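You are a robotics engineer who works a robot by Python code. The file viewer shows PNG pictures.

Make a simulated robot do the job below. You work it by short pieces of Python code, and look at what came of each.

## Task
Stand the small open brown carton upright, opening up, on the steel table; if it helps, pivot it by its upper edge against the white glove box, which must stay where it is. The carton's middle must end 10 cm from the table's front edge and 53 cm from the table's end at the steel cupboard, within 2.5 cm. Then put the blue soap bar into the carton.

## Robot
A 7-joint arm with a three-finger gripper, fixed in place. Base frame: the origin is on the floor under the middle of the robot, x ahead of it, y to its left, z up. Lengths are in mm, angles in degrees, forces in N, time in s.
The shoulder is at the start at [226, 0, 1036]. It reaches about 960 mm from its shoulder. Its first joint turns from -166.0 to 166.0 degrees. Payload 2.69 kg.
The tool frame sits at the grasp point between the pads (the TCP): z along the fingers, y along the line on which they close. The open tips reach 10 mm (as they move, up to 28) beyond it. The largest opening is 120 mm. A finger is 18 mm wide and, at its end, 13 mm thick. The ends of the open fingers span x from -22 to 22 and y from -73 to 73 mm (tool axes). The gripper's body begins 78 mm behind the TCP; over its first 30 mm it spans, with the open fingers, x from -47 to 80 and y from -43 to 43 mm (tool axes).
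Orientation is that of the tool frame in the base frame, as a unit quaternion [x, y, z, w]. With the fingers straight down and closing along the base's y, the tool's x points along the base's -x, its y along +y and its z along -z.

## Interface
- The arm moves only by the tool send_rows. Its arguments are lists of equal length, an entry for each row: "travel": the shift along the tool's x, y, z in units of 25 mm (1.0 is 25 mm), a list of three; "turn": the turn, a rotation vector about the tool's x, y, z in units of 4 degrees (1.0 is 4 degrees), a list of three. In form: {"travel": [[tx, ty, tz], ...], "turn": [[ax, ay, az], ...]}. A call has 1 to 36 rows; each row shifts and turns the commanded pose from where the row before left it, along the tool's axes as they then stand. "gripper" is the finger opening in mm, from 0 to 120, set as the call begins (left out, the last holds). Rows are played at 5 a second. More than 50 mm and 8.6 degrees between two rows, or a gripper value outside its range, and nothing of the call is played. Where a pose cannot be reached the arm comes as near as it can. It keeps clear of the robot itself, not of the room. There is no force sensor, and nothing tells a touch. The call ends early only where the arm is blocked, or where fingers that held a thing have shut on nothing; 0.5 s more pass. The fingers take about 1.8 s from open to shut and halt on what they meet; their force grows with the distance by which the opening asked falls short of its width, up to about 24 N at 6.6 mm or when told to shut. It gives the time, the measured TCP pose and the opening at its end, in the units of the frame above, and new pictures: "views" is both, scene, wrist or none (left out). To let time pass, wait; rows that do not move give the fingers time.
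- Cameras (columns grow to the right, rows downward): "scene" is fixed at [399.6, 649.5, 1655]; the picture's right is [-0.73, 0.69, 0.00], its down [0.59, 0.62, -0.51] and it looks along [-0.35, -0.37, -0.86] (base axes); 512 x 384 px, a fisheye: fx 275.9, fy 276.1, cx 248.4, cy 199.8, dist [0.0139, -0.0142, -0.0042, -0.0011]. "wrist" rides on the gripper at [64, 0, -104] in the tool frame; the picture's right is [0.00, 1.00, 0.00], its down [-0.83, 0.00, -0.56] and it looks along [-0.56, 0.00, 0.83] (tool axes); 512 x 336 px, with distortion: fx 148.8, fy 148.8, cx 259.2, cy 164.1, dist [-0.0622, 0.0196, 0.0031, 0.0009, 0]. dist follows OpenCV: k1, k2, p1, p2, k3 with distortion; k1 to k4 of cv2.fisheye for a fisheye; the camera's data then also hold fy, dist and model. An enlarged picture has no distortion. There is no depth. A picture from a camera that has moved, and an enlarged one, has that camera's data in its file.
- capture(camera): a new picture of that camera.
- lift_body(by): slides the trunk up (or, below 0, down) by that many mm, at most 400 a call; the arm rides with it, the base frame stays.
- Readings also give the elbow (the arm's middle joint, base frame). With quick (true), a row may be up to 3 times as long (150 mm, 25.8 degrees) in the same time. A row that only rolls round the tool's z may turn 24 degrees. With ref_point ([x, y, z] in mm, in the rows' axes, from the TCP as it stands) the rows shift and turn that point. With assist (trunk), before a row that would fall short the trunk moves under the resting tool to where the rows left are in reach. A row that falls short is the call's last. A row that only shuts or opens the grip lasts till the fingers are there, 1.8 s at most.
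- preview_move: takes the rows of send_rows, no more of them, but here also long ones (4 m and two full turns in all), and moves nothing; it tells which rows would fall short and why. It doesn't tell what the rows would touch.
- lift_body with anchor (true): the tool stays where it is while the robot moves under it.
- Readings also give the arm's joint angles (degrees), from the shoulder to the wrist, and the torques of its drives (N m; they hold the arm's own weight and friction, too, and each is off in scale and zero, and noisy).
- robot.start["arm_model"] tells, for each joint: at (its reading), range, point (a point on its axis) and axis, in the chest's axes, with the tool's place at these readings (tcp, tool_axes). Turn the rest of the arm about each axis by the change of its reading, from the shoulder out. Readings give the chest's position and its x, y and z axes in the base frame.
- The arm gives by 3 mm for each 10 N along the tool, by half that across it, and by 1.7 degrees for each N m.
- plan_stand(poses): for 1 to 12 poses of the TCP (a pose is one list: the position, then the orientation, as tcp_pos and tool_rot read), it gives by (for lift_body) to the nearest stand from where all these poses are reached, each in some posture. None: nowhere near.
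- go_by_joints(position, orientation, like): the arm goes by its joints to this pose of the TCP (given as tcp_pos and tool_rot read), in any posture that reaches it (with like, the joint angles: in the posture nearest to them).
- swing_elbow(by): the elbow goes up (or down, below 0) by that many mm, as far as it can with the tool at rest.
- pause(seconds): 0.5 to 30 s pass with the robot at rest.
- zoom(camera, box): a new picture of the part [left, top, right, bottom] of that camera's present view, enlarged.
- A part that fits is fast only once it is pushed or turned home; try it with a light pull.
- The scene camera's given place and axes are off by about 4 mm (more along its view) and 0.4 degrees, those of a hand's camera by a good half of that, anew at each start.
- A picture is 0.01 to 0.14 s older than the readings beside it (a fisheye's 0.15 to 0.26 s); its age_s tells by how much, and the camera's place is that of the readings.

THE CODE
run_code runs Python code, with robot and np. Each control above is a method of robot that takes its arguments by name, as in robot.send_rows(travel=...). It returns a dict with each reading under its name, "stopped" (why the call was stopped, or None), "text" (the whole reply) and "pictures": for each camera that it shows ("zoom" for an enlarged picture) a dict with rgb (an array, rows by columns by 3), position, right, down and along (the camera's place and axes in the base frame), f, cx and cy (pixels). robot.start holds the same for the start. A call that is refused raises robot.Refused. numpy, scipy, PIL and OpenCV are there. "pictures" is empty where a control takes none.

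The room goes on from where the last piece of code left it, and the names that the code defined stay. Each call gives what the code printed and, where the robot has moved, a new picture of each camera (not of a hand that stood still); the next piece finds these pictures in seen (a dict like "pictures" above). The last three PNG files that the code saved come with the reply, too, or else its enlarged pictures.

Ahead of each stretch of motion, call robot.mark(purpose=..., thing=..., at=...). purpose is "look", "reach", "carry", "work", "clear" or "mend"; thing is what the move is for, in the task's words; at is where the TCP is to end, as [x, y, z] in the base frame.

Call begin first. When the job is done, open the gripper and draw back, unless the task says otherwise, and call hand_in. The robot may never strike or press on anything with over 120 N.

Request:
begin()

```text
The code runs in /workdir/runs/start0.
time: 0.0
tcp_pos: [412.0, 83.7, 1201.3]
tool_rot: [0.001, 1.0, 0.0, -0.001]
grip_width: 119.9
joint angles: [56.4, 122.6, -32.3, 114.4, -29.8, 115.2, -89.0]
joint torques: [0.55, 7.05, 4.72, -6.95, -0.09, -0.02, 0.13]
elbow: [398.7, -228.7, 1259.4]
trunk travel left (down, up): [-613.0, 0.0]
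chest position: [126.0, 0.0, 1036.6]
chest axes: [[1.0, 0.0, 0.0], [0.0, 1.0, 0.0], [0.0, 0.0, 1.0]]
at 0 s; pictures: scene, wrist
```

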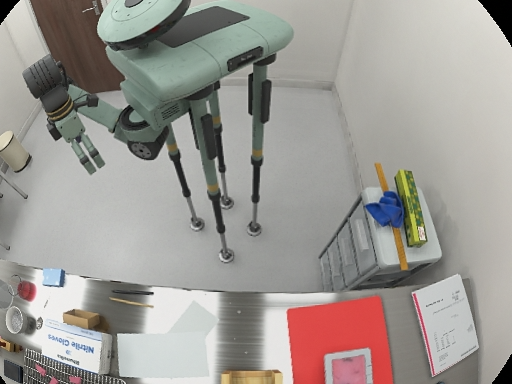

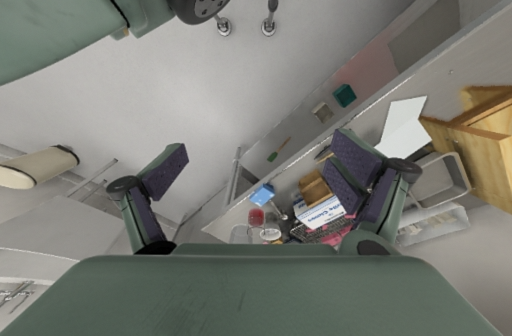

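```python
print(robot.start.keys())
for k,v in robot.start.items():
    if k!='pictures': print(k,v)
for k,v in robot.start['pictures'].items():
    print(k,{a:b for a,b in v.items() if a!='rgb'})
from PIL import Image
z=robot.zoom(camera='scene',box=[0,240,192,384])
print({a:b for a,b in z['pictures']['zoom'].items() if a!='rgb'}, z['pictures']['zoom']['rgb'].shape)
z2=robot.zoom(camera='wrist',box=[200,140,380,260])
print({a:b for a,b in z2['pictures']['zoom'].items() if a!='rgb'})
Image.fromarray(robot.start['pictures']['wrist']['rgb']).resize((1536,1008),Image.LANCZOS).save('w.png')
Image.fromarray(z['pictures']['zoom']['rgb']).save('z1.png')
Image.fromarray(z2['pictures']['zoom']['rgb']).save('z2.png')
```

```text
dict_keys(['stopped', 'text', 'time', 'tcp_pos', 'tool_rot', 'grip_width', 'joint angles', 'joint torques', 'elbow', 'trunk travel left (down, up)', 'chest position', 'chest axes', 'pictures', 'arm_model'])
stopped None
text time: 0.0
tcp_pos: [412.0, 83.7, 1201.3]
tool_rot: [0.001, 1.0, 0.0, -0.001]
grip_width: 119.9
joint angles: [56.4, 122.6, -32.3, 114.4, -29.8, 115.2, -89.0]
joint torques: [0.55, 7.05, 4.72, -6.95, -0.09, -0.02, 0.13]
elbow: [398.7, -228.7, 1259.4]
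trunk travel left (down, up): [-613.0, 0.0]
chest position: [126.0, 0.0, 1036.6]
chest axes: [[1.0, 0.0, 0.0], [0.0, 1.0, 0.0], [0.0, 0.0, 1.0]]
time 0.0
tcp_pos [412.0, 83.7, 1201.3]
tool_rot [0.001, 1.0, 0.0, -0.001]
grip_width 119.9
joint angles [56.4, 122.6, -32.3, 114.4, -29.8, 115.2, -89.0]
joint torques [0.55, 7.05, 4.72, -6.95, -0.09, -0.02, 0.13]
elbow [398.7, -228.7, 1259.4]
trunk travel left (down, up) [-613.0, 0.0]
chest position [126.0, 0.0, 1036.6]
chest axes [[1.0, 0.0, 0.0], [0.0, 1.0, 0.0], [0.0, 0.0, 1.0]]
arm_model {'at': [56.4, 122.64, -32.33, 114.36, -29.84, 115.16, -88.98], 'range': [[-164.0, 164.0], [-66.0, 124.0], [-147.0, 147.0], [2.0, 147.0], [-164.0, 164.0], [-115.0, 115.0], [-172.0, 172.0]], 'point': [[100.0, 0.0, 100.0], [100.0, 0.0, 0.0], [150.3, -75.7, 58.3], [274.6, -228.7, 219.3], [290.5, -137.1, 296.0], [286.5, 84.3, 400.2], [286.5, 84.4, 330.2]], 'axis': [[0.0, 0.0, -1.0], [-0.8329, -0.5534, 0.0], [0.466, -0.7014, 0.5394], [-0.8634, -0.2273, 0.4503], [-0.0161, 0.9047, 0.4257], [-0.9998, -0.0178, 0.0001], [-0.0001, 0.0006, -1.0]], 'slides': [False, False, False, False, False, False, False], 'tcp': [286.5, 84.5, 164.8], 'tool_axes': [[-1.0, -0.0001, 0.0001], [-0.0001, 1.0, 0.0006], [-0.0001, 0.0006, -1.0]]}
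scene {'position': array([ 399.6,  649.5, 1655. ]), 'right': array([-0.7279,  0.6856,  0.    ]), 'down': array([ 0.5886,  0.6249, -0.5129]), 'along': array([-0.3517, -0.3734, -0.8584]), 'f': 275.9, 'cx': 248.4, 'cy': 199.8, 'fy': 276.1, 'dist': array([ 0.0139, -0.0142, -0.0042, -0.0011]), 'model': 'fisheye', 'age_s': 0.19}
wrist {'position': array([ 349.6,   85.2, 1304.8]), 'right': array([-3.8e-03,  1.0e+00, -3.0e-04]), 'down': array([0.8308, 0.0033, 0.5566]), 'along': array([ 0.5566,  0.0018, -0.8308]), 'f': 148.8, 'cx': 259.2, 'cy': 164.1, 'fy': 148.8, 'dist': array([-0.0622,  0.0196,  0.0031,  0.0009,  0.    ]), 'model': 'radial', 'age_s': 0.048}
{'position': array([ 399.6,  649.5, 1655. ]), 'right': array([-0.7279,  0.6856,  0.    ]), 'down': array([ 0.5886,  0.6249, -0.5129]), 'along': array([-0.3517, -0.3734, -0.8584]), 'f': 256.5, 'cx': 549.9, 'cy': -38.3, 'age_s': 0.19} (512, 512, 3)
{'position': array([ 349.6,   85.2, 1304.8]), 'right': array([-3.8e-03,  1.0e+00, -3.0e-04]), 'down': array([0.8308, 0.0033, 0.5566]), 'along': array([ 0.5566,  0.0018, -0.8308]), 'f': 397.1, 'cx': 169.5, 'cy': 67.5, 'age_s': 0.048}
at 0 s; pictures: w.png, z1.png, z2.png
```

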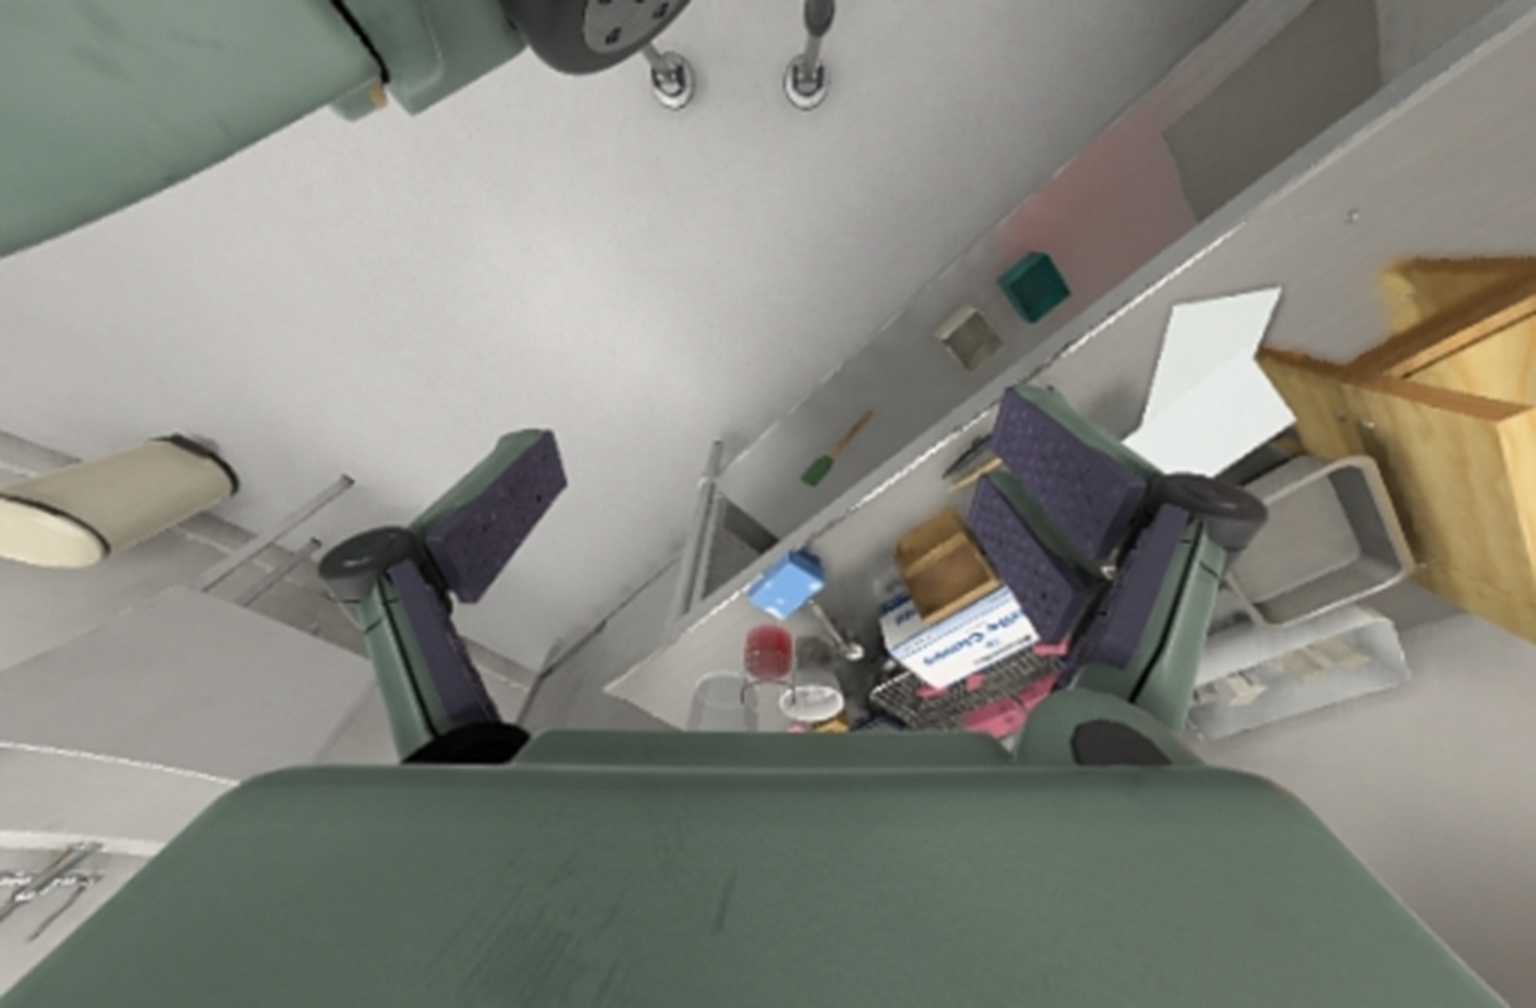

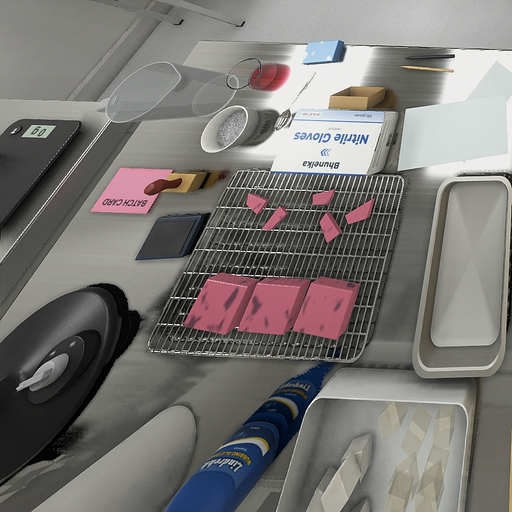

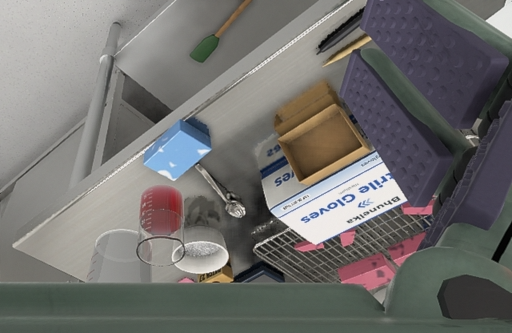

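```python
def Z(cam,box,name,scale=2):
    z=robot.zoom(camera=cam,box=box)['pictures']['zoom']
    im=Image.fromarray(z['rgb']); im.resize((im.width*scale,im.height*scale),Image.LANCZOS).save(name+'.png')
    print(name,{a:b for a,b in z.items() if a!='rgb'},z['rgb'].shape)
    return z
s1=Z('scene',[52,292,116,356],'s1')
w1=Z('wrist',[282,160,362,230],'w1')
s2=Z('scene',[0,245,80,325],'s2')
```

```text
s1 {'position': array([ 399.6,  649.5, 1655. ]), 'right': array([-0.7279,  0.6856,  0.    ]), 'down': array([ 0.5886,  0.6249, -0.5129]), 'along': array([-0.3517, -0.3734, -0.8584]), 'f': 1098.6, 'cx': 1106.4, 'cy': -391.1, 'age_s': 0.19} (512, 512, 3)
w1 {'position': array([ 349.6,   85.2, 1304.8]), 'right': array([-3.8e-03,  1.0e+00, -3.0e-04]), 'down': array([0.8308, 0.0033, 0.5566]), 'along': array([ 0.5566,  0.0018, -0.8308]), 'f': 686.6, 'cx': -41.2, 'cy': 20.5, 'age_s': 0.048} (333, 512, 3)
s2 {'position': array([ 399.6,  649.5, 1655. ]), 'right': array([-0.7279,  0.6856,  0.    ]), 'down': array([ 0.5886,  0.6249, -0.5129]), 'along': array([-0.3517, -0.3734, -0.8584]), 'f': 698.8, 'cx': 1003.7, 'cy': -63.2, 'age_s': 0.19} (512, 512, 3)
at 0 s; pictures: s1.png, w1.png, s2.png
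```

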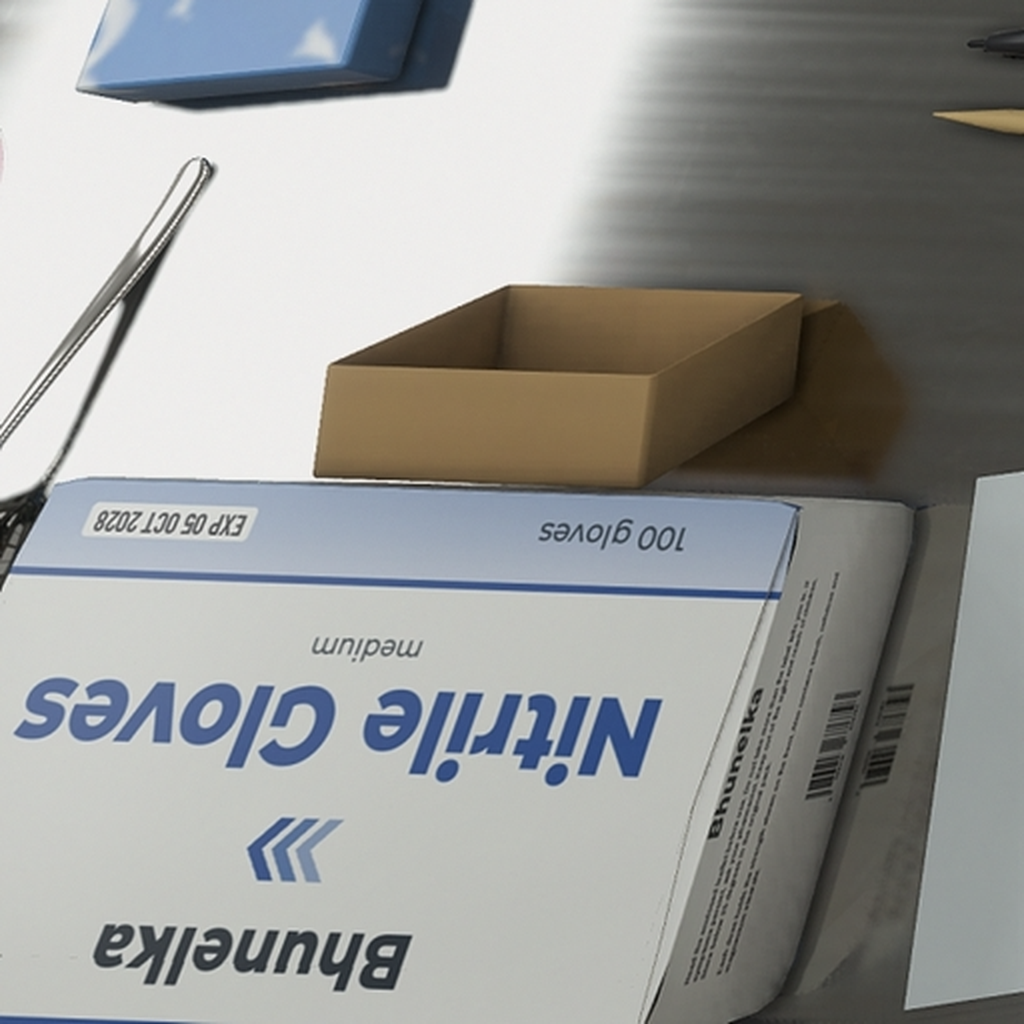

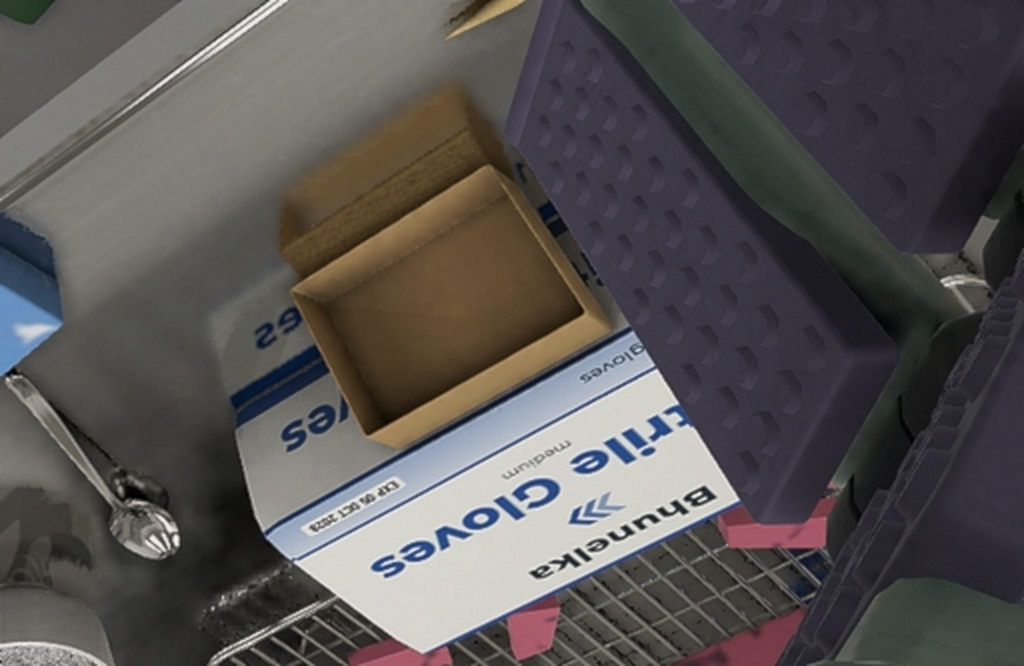

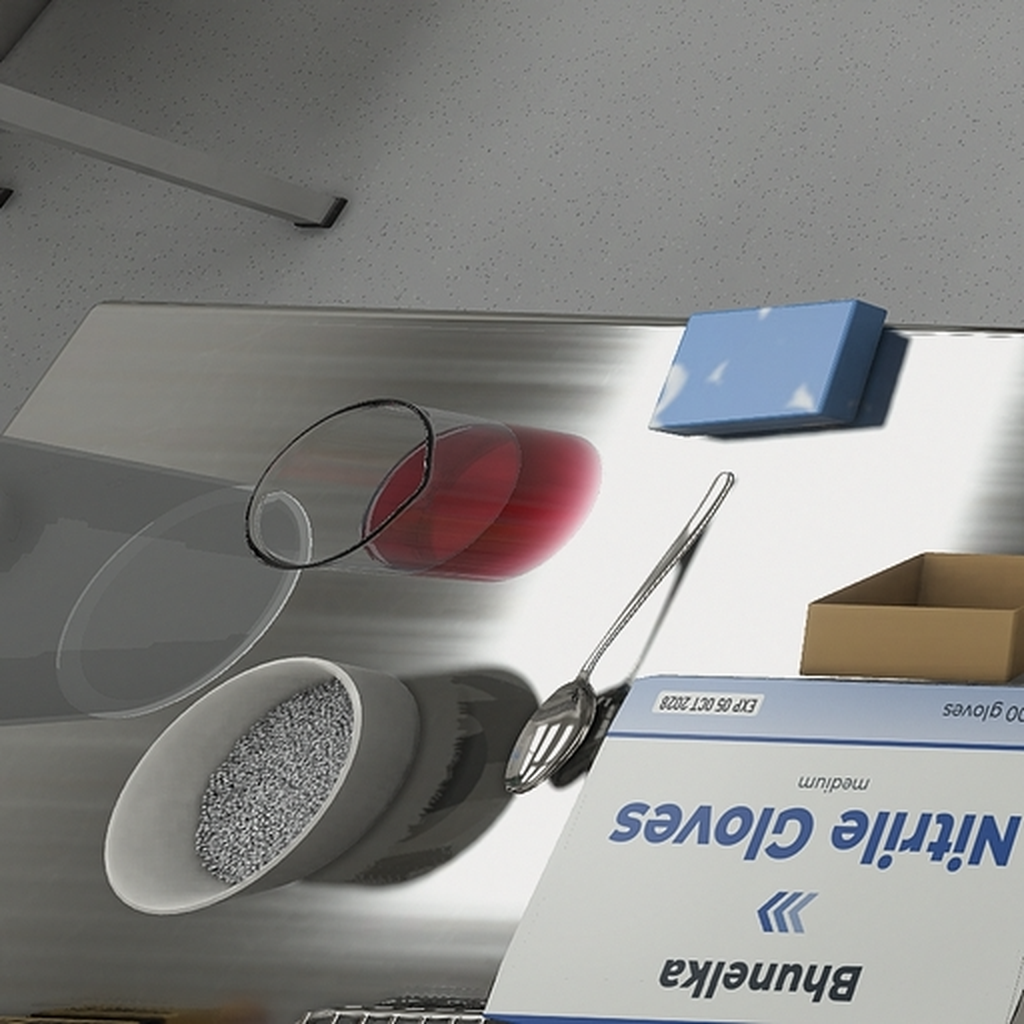

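```python
def ray(z,u,v,scale=2):
    u=(u+0.5)/scale-0.5; v=(v+0.5)/scale-0.5
    d=z['along']+z['right']*(u-z['cx'])/z['f']+z['down']*(v-z['cy'])/z['f']
    return np.array(z['position'],float),d/np.linalg.norm(d)
def tri(*rs):
    A=np.zeros((3,3));b=np.zeros(3)
    for o,d in rs:
        M=np.eye(3)-np.outer(d,d);A+=M;b+=M@o
    p=np.linalg.solve(A,b)
    return p,[round(float(np.linalg.norm(np.cross(p-o,d))),1) for o,d in rs]
def onz(r,h):
    o,d=r; return o+d*(h-o[2])/d[2]
np.set_printoptions(precision=1,suppress=True)
P={}
for n,a,b in [('A',(329,365),(368,436)),('B',(510,286),(291,292)),('C',(802,294),(489,165)),('D',(651,375),(612,329)),('A2',(314,475),(398,449)),('spoon',(200,158),(12,376)),('stick',(934,115),(446,38)),('exp',(82,535),(311,536))]:
    p,e=tri(ray(s1,*a),ray(w1,*b));P[n]=p;print(n,p,e)
for a,b in ['AB','BC','CD','DA']: print(a,b,np.linalg.norm(P[a]-P[b]))
w2=Z('wrist',[195,170,285,250],'w2')
w3=Z('wrist',[0,100,240,336],'w3')
s3=Z('scene',[0,100,160,300],'s3')
```

```text
A [758.9 255.9 958.2] [0.6, 0.6]
B [741.4 238.  898.8] [1.4, 1.4]
C [676.  302.7 898.6] [1.0, 1.0]
D [690.9 324.6 968. ] [1.7, 1.7]
A2 [778.3 274.5 947.3] [1.3, 1.3]
spoon [802.6 127.7 889.5] [0.2, 0.2]
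stick [624.4 278.  889.6] [0.9, 0.9]
exp [827.7 247.6 951. ] [1.1, 1.1]
A B 64.46974647768035
B C 91.9822149600171
C D 74.35317993701176
D A 97.18077992753953
w2 {'position': array([ 349.6,   85.2, 1304.8]), 'right': array([-0.,  1., -0.]), 'down': array([0.8, 0. , 0.6]), 'along': array([ 0.6,  0. , -0.8]), 'f': 603.9, 'cx': 336.6, 'cy': -24.0, 'age_s': 0.048} (333, 512, 3)
w3 {'position': array([ 349.6,   85.2, 1304.8]), 'right': array([-0.,  1., -0.]), 'down': array([0.8, 0. , 0.6]), 'along': array([ 0.6,  0. , -0.8]), 'f': 200.6, 'cx': 409.3, 'cy': 91.7, 'age_s': 0.048} (333, 512, 3)
s3 {'position': array([ 399.6,  649.5, 1655. ]), 'right': array([-0.7,  0.7,  0. ]), 'down': array([ 0.6,  0.6, -0.5]), 'along': array([-0.4, -0.4, -0.9]), 'f': 465.6, 'cx': 651.3, 'cy': 255.1, 'age_s': 0.19} (512, 512, 3)
at 0 s; pictures: w2.png, w3.png, s3.png
```

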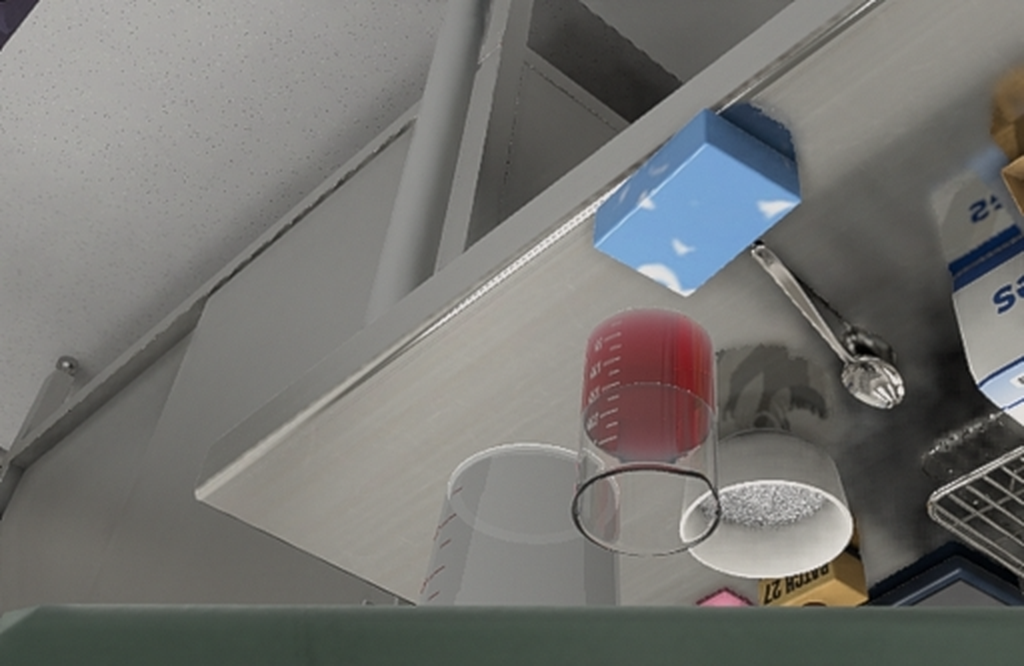

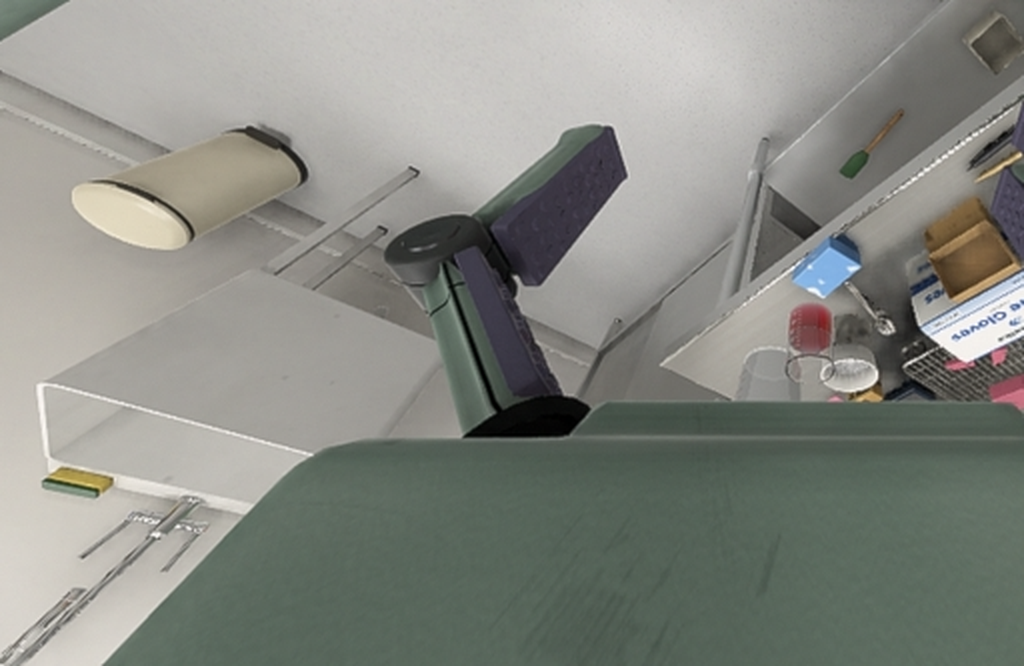

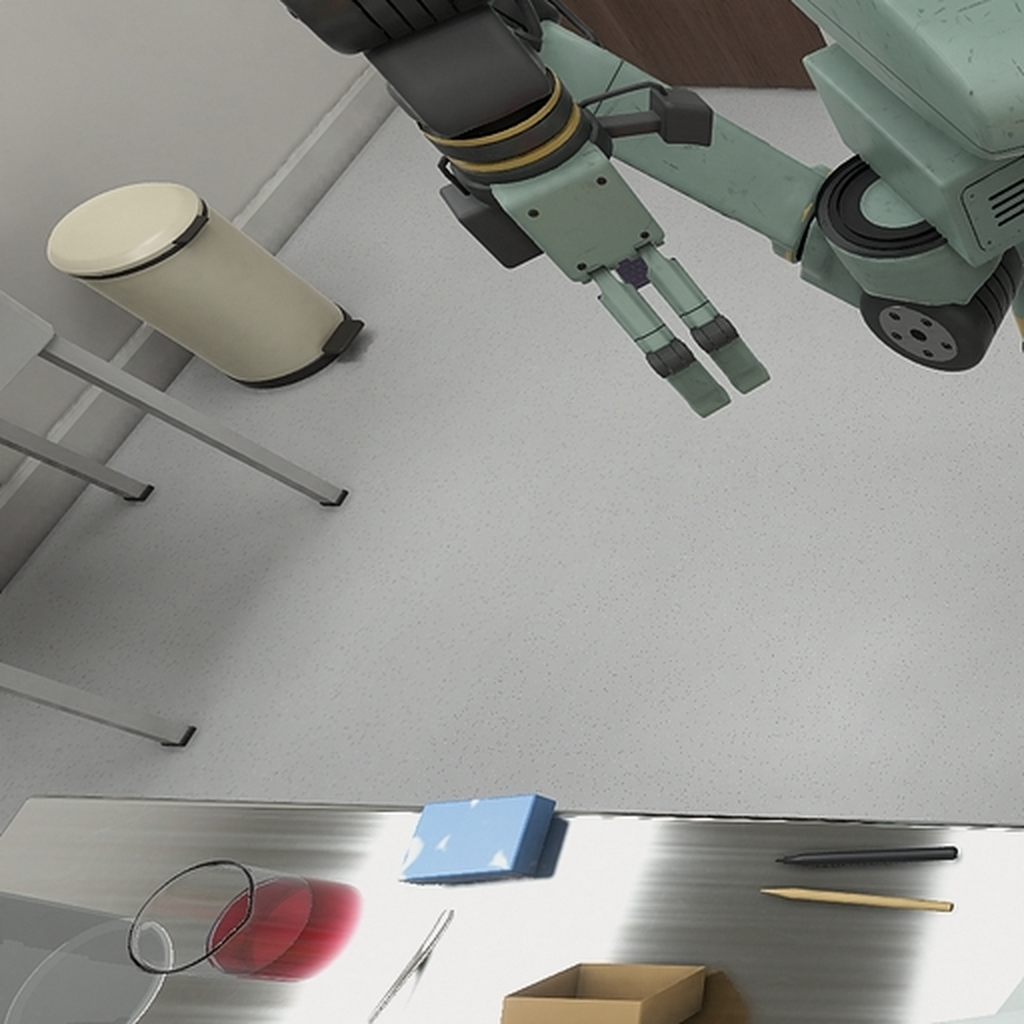

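```python
np.set_printoptions(precision=2,suppress=True)
for n,a,b in [('corner',(98,303),(197,494)),('sp1',(692,313),(595,246)),('sp2',(858,300),(707,146)),('sp3',(822,417),(800,200)),('sp4',(650,429),(686,296)),('spoon',(728,473),(757,246))]:
    p,e=tri(ray(s2,*a),ray(w2,*b));P[n]=p;print(n,p,e)
for a,b in [('sp1','sp2'),('sp2','sp3'),('sp3','sp4'),('sp4','sp1')]: print(a,b,np.linalg.norm(P[a]-P[b]))
for h in (880,885,890):
    print(h)
    print([onz(ray(s2,*a),h) for a in [(98,303),(600,321),(1020,333),(2,432)]])
    print([onz(ray(w2,*a),h) for a in [(197,494),(420,335),(600,203),(875,0),(410,603)]])
s4=Z('scene',[0,200,256,384],'s4')
s5=Z('scene',[256,130,512,384],'s5')
w4=Z('wrist',[230,40,512,260],'w4')
```

```text
corner [1024.3  -198.79  883.96] [0.5, 0.5]
sp1 [777.49  50.   912.33] [0.2, 0.2]
sp2 [713.   101.55 912.28] [1.3, 1.3]
sp3 [750.35 144.98 907.69] [1.4, 1.4]
sp4 [813.97  93.24 909.79] [1.0, 1.0]
spoon [802.82 128.08 888.8 ] [0.2, 0.2]
sp1 sp2 82.55799415225839
sp2 sp3 57.455441477204204
sp3 sp4 82.03267596177305
sp4 sp1 56.62587902398803
880
[array([1028.  , -203.88,  880.  ]), array([831.5,  -5.6, 880. ]), array([668.36, 156.76, 880.  ]), array([1076.07, -158.17,  880.  ])]
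[array([1029.83, -200.91,  880.  ]), array([882.17, -49.29, 880.  ]), array([782.59,  50.44, 880.  ]), array([658.71, 173.73, 880.  ]), array([1153.57,  -86.62,  880.  ])]
885
[array([1023.94, -198.38,  885.  ]), array([828.71,  -1.38, 885.  ]), array([666.63, 159.94, 885.  ]), array([1071.7 , -152.96,  885.  ])]
[array([1021.83, -197.54,  885.  ]), array([875.9 , -47.71, 885.  ]), array([777.5 ,  50.85, 885.  ]), array([655.07, 172.69, 885.  ]), array([1144.11,  -84.59,  885.  ])]
890
[array([1019.89, -192.87,  890.  ]), array([825.93,   2.85, 890.  ]), array([664.89, 163.12, 890.  ]), array([1067.34, -147.75,  890.  ])]
[array([1013.82, -194.17,  890.  ]), array([869.64, -46.13, 890.  ]), array([772.4 ,  51.26, 890.  ]), array([651.43, 171.65, 890.  ]), array([1134.64,  -82.57,  890.  ])]
s4 {'position': array([ 399.6,  649.5, 1655. ]), 'right': array([-0.73,  0.69,  0.  ]), 'down': array([ 0.59,  0.62, -0.51]), 'along': array([-0.35, -0.37, -0.86]), 'f': 235.2, 'cx': 504.1, 'cy': 7.4, 'age_s': 0.19} (512, 512, 3)
s5 {'position': array([ 399.6,  649.5, 1655. ]), 'right': array([-0.73,  0.69,  0.  ]), 'down': array([ 0.59,  0.62, -0.51]), 'along': array([-0.35, -0.37, -0.86]), 'f': 201.8, 'cx': 79.1, 'cy': 79.1, 'age_s': 0.19} (512, 512, 3)
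w4 {'position': array([ 349.6,   85.2, 1304.8]), 'right': array([-0.,  1., -0.]), 'down': array([0.83, 0.  , 0.56]), 'along': array([ 0.56,  0.  , -0.83]), 'f': 214.5, 'cx': 94.1, 'cy': 189.7, 'age_s': 0.048} (333, 512, 3)
at 0 s; pictures: s4.png, s5.png, w4.png
```

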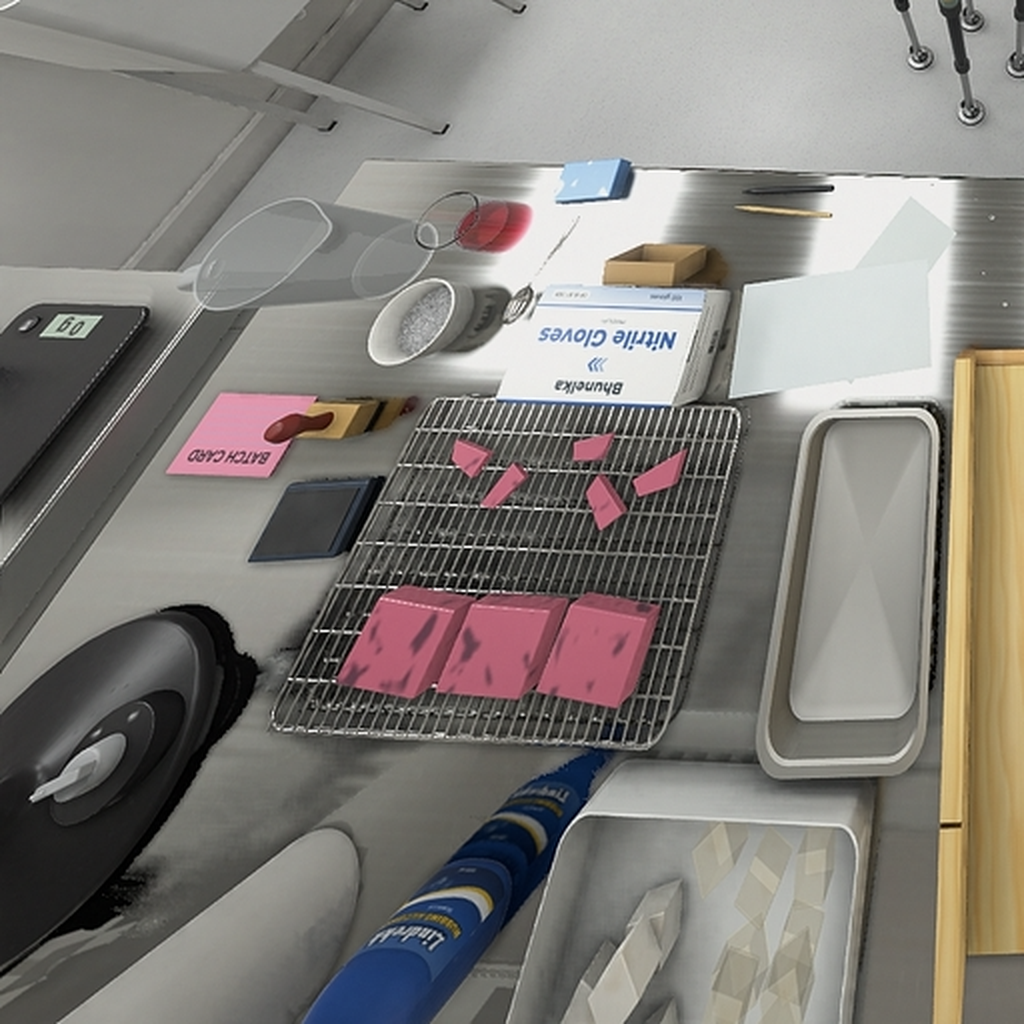

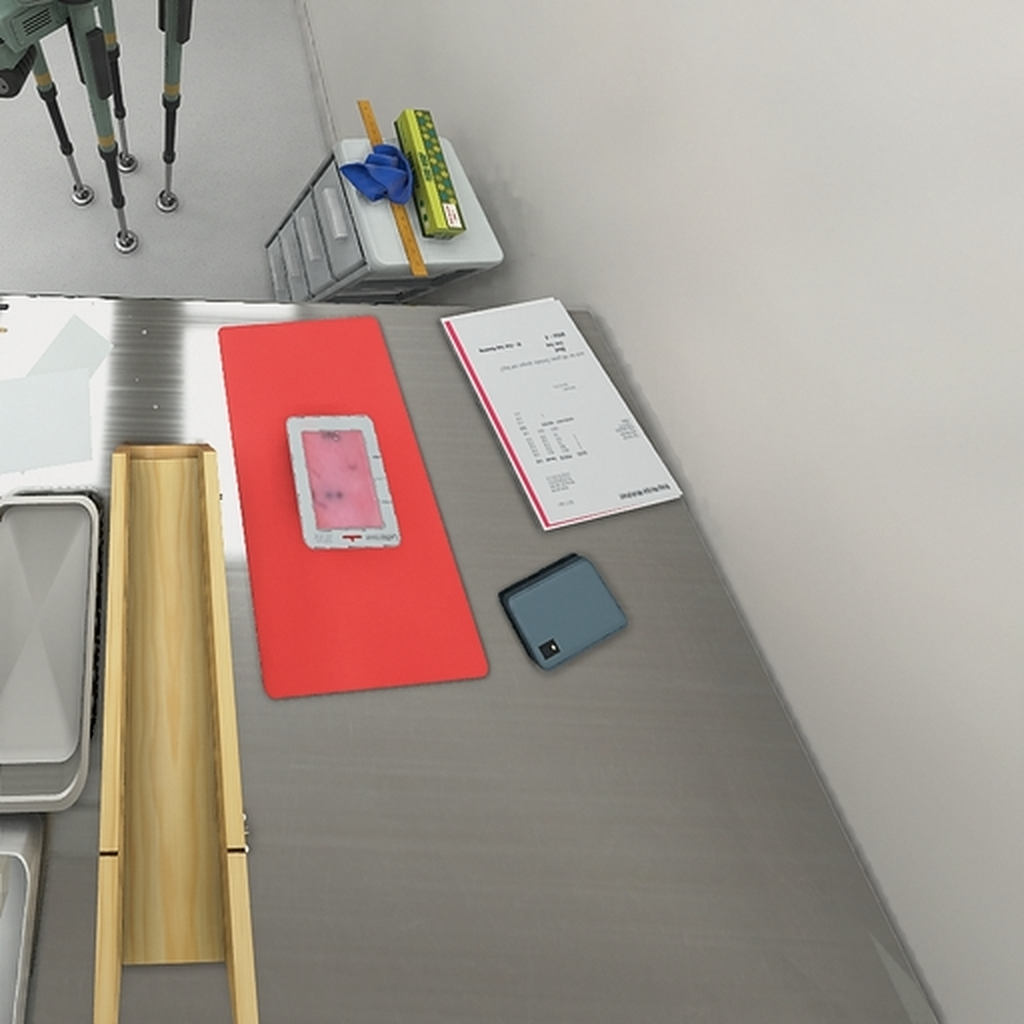

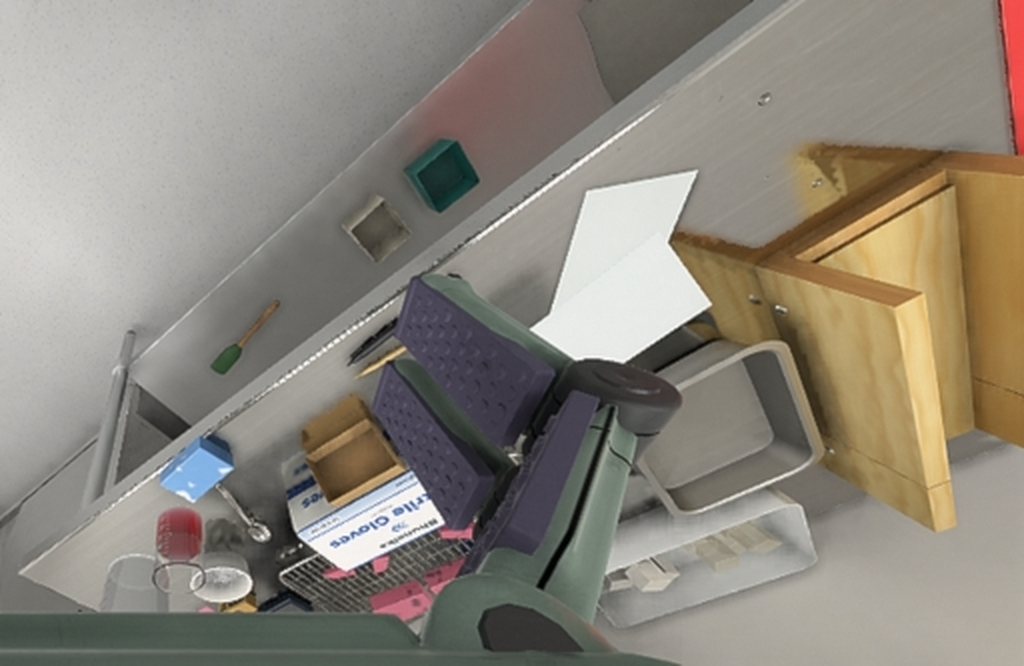

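```python
from scipy.optimize import least_squares
from scipy.spatial.transform import Rotation as R
from PIL import ImageDraw
def proj(z,p,scale=2):
    q=np.asarray(p,float)-z['position']
    d=q@z['along']
    u=z['cx']+z['f']*(q@z['right'])/d; v=z['cy']+z['f']*(q@z['down'])/d
    return np.stack([(u+.5)*scale-.5,(v+.5)*scale-.5],-1)
C0=np.array([1023.,-198.,0]);ang=np.radians(134.8)
U=np.array([np.cos(ang),np.sin(ang),0]);V=np.array([U[1],-U[0],0]);ZZ=np.array([0,0,1.])
def uv(p): return np.array([(p-C0)@U,(p-C0)@V,p[2]])
def xyz(u,v,z): return C0+u*U+v*V+z*ZZ
for n,a,b in [('A',(329,365),(367,436)),('B',(510,286),(290,292)),('C',(802,294),(489,165)),('D',(651,375),(588,312)),('A2',(314,475),(398,449)),('D2',(640,486),(612,329)),('gb',(52,486),(266,533))]:
    p,e=tri(ray(s1,*a),ray(w1,*b));P[n]=p;print(n,p,uv(p),e)
for a,b in ['AB','BC','CD','DA',('A','A2'),('D','D2'),('A2','D2')]: print(a,b,np.linalg.norm(P[a]-P[b]))
for k in ['sp1','sp2','sp3','sp4','spoon','stick','exp']: print(k,uv(P[k]))
print('glovebox top edge',[uv(onz(ray(s1,*a),951)) for a in [(85,478),(400,482),(795,504),(645,1020)]])
print('glovebox bottom',[uv(onz(ray(s1,*a),885)) for a in [(912,510),(790,980)]])
p,e=tri(ray(s2,340,484),ray(w2,646,510));print('beaker top',uv(p),e)
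print('target',xyz(530,100,885))
im=Image.fromarray(w1['rgb']).crop((120,30,330,240)).resize((1050,1050),Image.BICUBIC);im.save('a.png')
s6=Z('scene',[30,90,115,175],'s6')
```

```text
A [759.16 255.73 957.89] [507.86 132.5  957.89] [0.7, 0.7]
B [741.66 237.75 898.43] [507.44 107.41 898.43] [1.5, 1.5]
C [676.03 302.69 898.56] [599.77 106.6  898.56] [1.0, 1.0]
D [693.9  320.73 958.33] [599.97 132.   958.33] [0.6, 0.6]
A2 [778.31 274.52 947.3 ] [507.7  159.33 947.3 ] [1.3, 1.3]
D2 [713.15 339.69 946.81] [599.86 159.01 946.81] [1.2, 1.2]
gb [829.82 229.44 949.31] [439.42 164.12 949.31] [0.1, 0.1]
A B 64.53903605130222
B C 92.33213909175299
C D 64.94121796265644
D A 92.1097945614771
A A2 28.85161152592171
D D2 29.36985979351162
A2 D2 92.15983087071832
sp1 [348.97   0.54 912.33]
sp2 [430.99  -8.89 912.28]
sp3 [435.49  48.21 907.69]
sp4 [353.94  56.89 909.79]
spoon [386.53  73.53 888.8 ]
stick [618.61  52.57 889.61]
exp [453.81 175.45 950.95]
glovebox top edge [array([448.85, 161.91, 951.  ]), array([536.82, 159.93, 951.  ]), array([648.4 , 161.48, 951.  ]), array([651.49, 273.02, 951.  ])]
glovebox bottom [array([647.52, 162.47, 885.  ]), array([651.56, 274.24, 885.  ])]
beaker top [291.12  93.24 978.13] [0.4, 0.4]
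target [720.5  248.54 885.  ]
s6 {'position': array([ 399.6,  649.5, 1655. ]), 'right': array([-0.73,  0.69,  0.  ]), 'down': array([ 0.59,  0.62, -0.51]), 'along': array([-0.35, -0.37, -0.86]), 'f': 899.0, 'cx': 983.6, 'cy': 546.6, 'age_s': 0.19} (512, 512, 3)
at 0 s; pictures: a.png, s6.png
```

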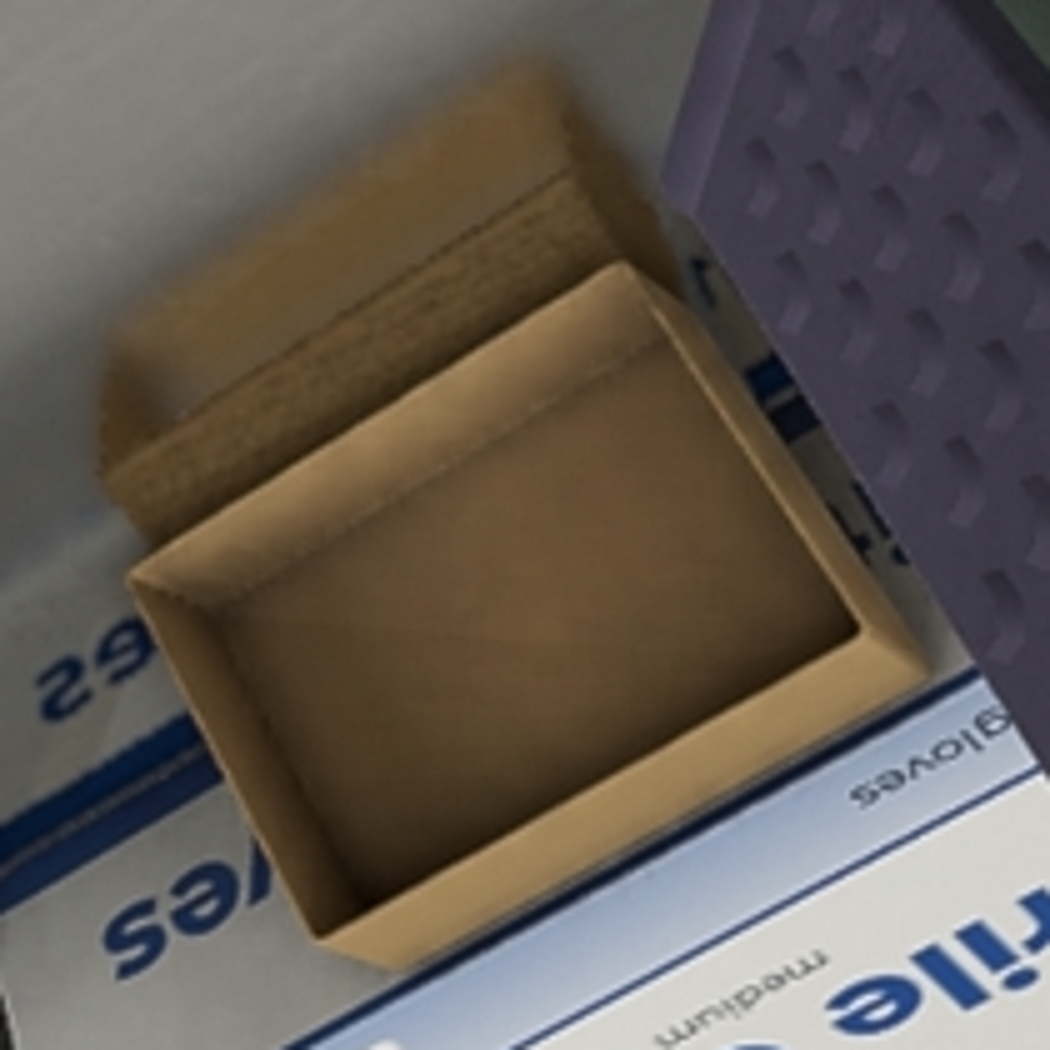

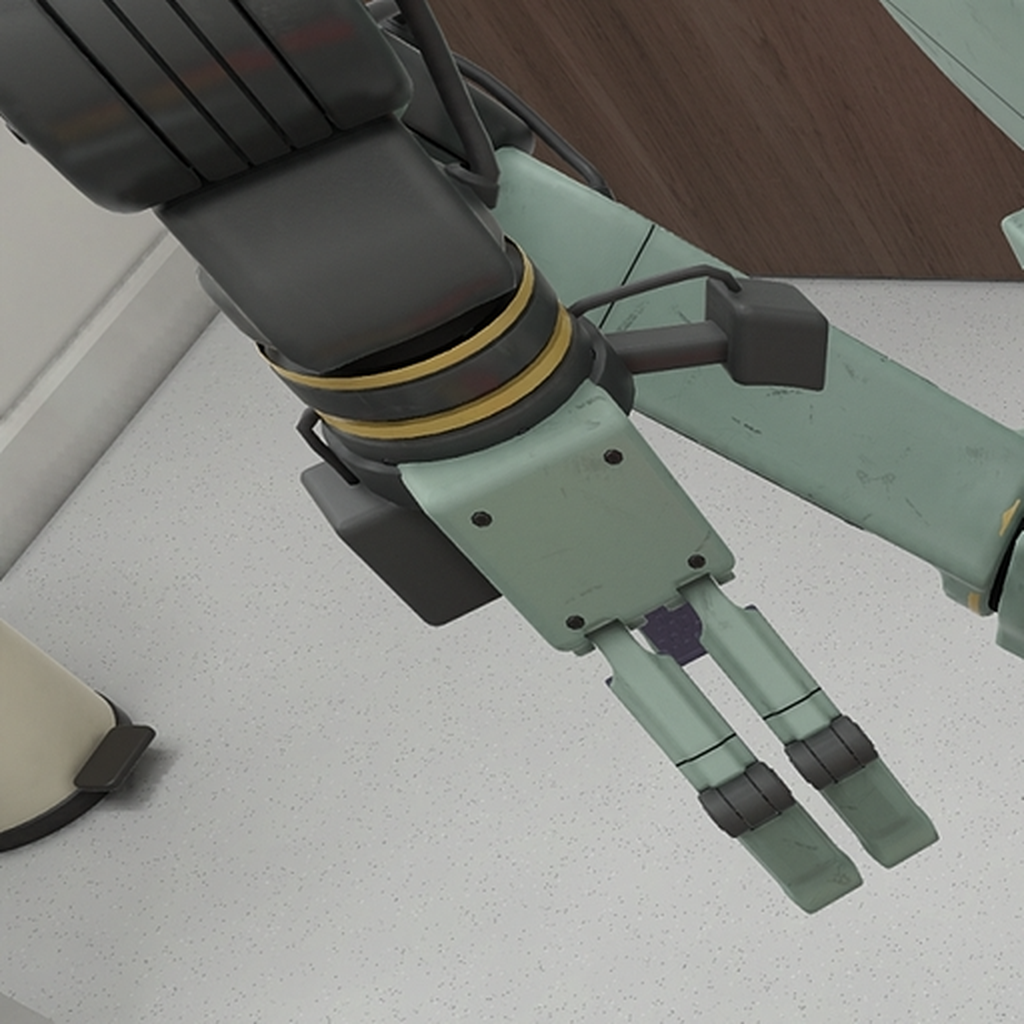

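```python
f1=Z('wrist',[100,120,220,260],'f1')
f2=Z('wrist',[305,110,435,250],'f2')
def ori(theta,yaw=0):
    # tool y along the table edge (plus yaw); tool z leans by theta from straight down toward +V
    Rz=R.from_euler('z',yaw,degrees=True).as_matrix()
    y=Rz@U; z=(Rz@V)*np.sin(np.radians(theta))-ZZ*np.cos(np.radians(theta))
    return R.from_matrix(np.stack([np.cross(y,z),y,z],1))
def pose(p,r): return list(map(float,p))+list(map(float,r.as_quat()))
for th in (60,55,50,45):
    print(th,robot.plan_stand(poses=[pose(xyz(554,60,985),ori(th)),pose(xyz(554,128,928),ori(th)),pose(xyz(530,100,912),ori(th-67)),pose(xyz(392,24,920),ori(0,6)),pose(xyz(530,100,940),ori(0))])['text'])
```

```text
f1 {'position': array([ 349.6,   85.2, 1304.8]), 'right': array([-0.,  1., -0.]), 'down': array([0.83, 0.  , 0.56]), 'along': array([ 0.56,  0.  , -0.83]), 'f': 336.6, 'cx': 490.8, 'cy': 106.9, 'age_s': 0.048} (333, 512, 3)
f2 {'position': array([ 349.6,   85.2, 1304.8]), 'right': array([-0.,  1., -0.]), 'down': array([0.83, 0.  , 0.56]), 'along': array([ 0.56,  0.  , -0.83]), 'f': 338.2, 'cx': -6.3, 'cy': 131.0, 'age_s': 0.048} (333, 512, 3)
60 by: 0.0
55 by: 0.0
50 by: 0.0
45 by: 0.0
at 0 s; pictures: scene, wrist, f1.png, f2.png
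```

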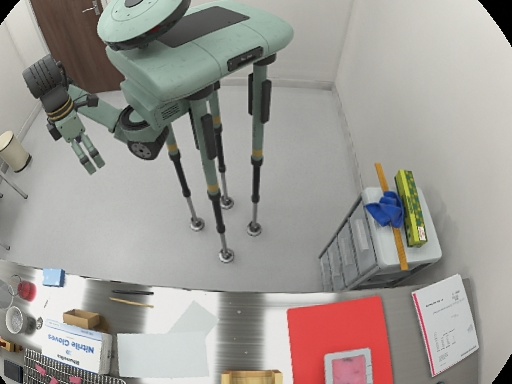

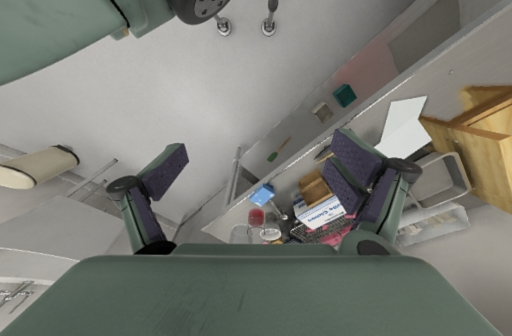

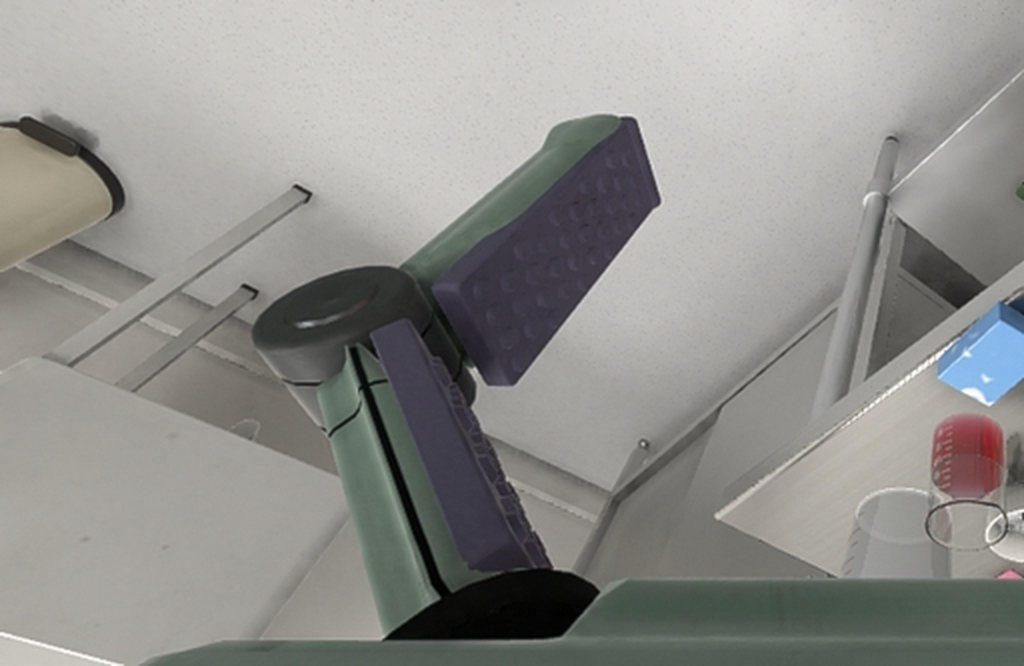

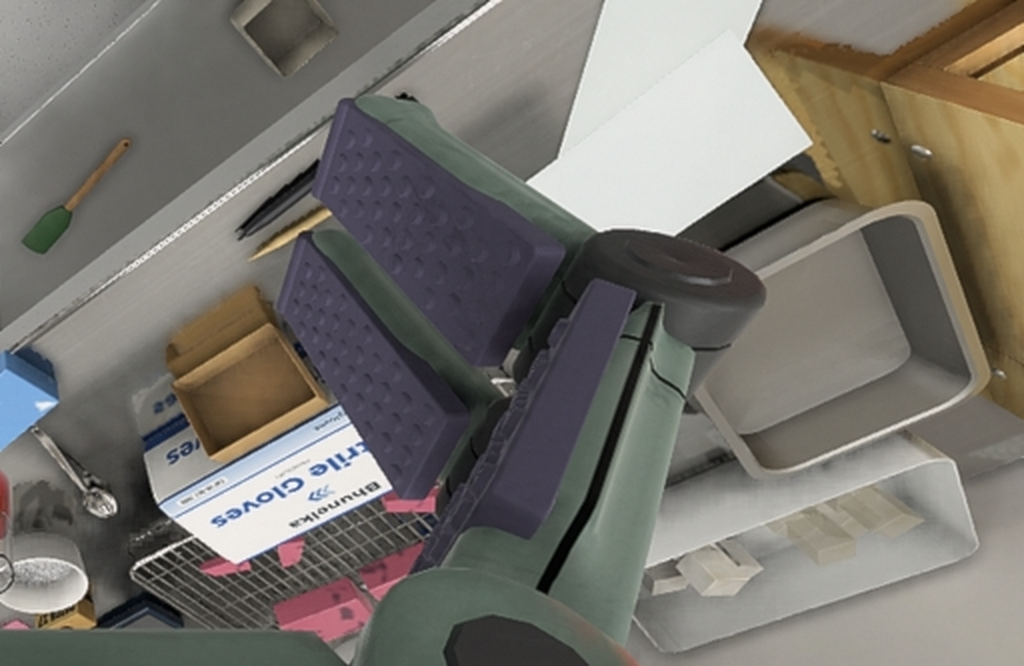

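```python
from scipy.spatial.transform import Slerp
from scipy.interpolate import CubicSpline, PchipInterpolator
last=robot.start
def cur(): return np.array(last['tcp_pos'],float),R.from_quat(last['tool_rot'])
def toolray(r,st=None):
    st=st or last
    p=np.array(st['tcp_pos']);Q=R.from_quat(st['tool_rot']).inv()
    return Q.apply(r[0]-p),Q.apply(r[1])
def onax(r,i,val):
    o,d=r;return o+d*(val-o[i])/d[i]
print('cam in tool',toolray(ray(f1,0,0))[0])
for a in [(636,120),(661,202),(514,385),(459,288)]: print(onax(toolray(ray(f1,*a)),1,-60))
for a in [(339,101),(312,194),(301,235),(277,308),(402,498),(480,366),(540,250)]: print(onax(toolray(ray(f2,*a)),1,60))
def rows(poses,start=None):
    p,r=start or cur();T=[];A=[]
    for q,s in poses:
        T.append((r.inv().apply(q-p)/25).tolist());A.append((np.degrees((r.inv()*s).as_rotvec())/4).tolist());p,r=q,s
    return dict(travel=T,turn=A)
def ease(n): 
    t=np.arange(1,n+1)/n; return (1-np.cos(np.pi*t))/2
def line(a,b,n):
    S=Slerp([0,1],R.concatenate([a[1],b[1]]))
    return [(a[0]+(b[0]-a[0])*s,S(min(s,1))) for s in ease(n)]
G=(xyz(553.7,120,931),ori(55))
PG=(G[0]-G[1].apply([0,0,60]),G[1])
path=line(cur(),PG,15)
rr=rows(path);print(np.linalg.norm(rr['travel'],axis=1).max()*25,np.linalg.norm(rr['turn'],axis=1).max()*4)
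print(robot.preview_move(**rows(path+line(PG,G,4)+line(G,(xyz(530,102,917),ori(-12)),10)+[(xyz(530,102,980),ori(0)),(xyz(392,24,980),ori(0,6)),(xyz(392,24,920),ori(0,6))]))['text'])
```

```text
cam in tool [  62.61    1.37 -103.37]
[  9.25 -60.     5.46]
[ -8.05 -60.     5.32]
[ -6.   -60.   -42.29]
[ 10.75 -60.   -42.42]
[22.41 60.    5.04]
[ 5.22 60.    4.53]
[-3.1  60.    3.97]
[-20.65  60.     4.48]
[-17.56  60.   -42.98]
[  8.01  60.   -43.68]
[ 24.09  60.   -43.23]
41.166733693443305 7.313555140212239
would fall short: row 31, 32 (row 31: joint 6, 7 at its end (1 is at the shoulder); short by 11.0 mm and 1.0 degrees; another posture of the arm reaches the last pose; with assist the robot looks for a place from which the rows are in reach)
at 0 s; pictures: scene, wrist
```

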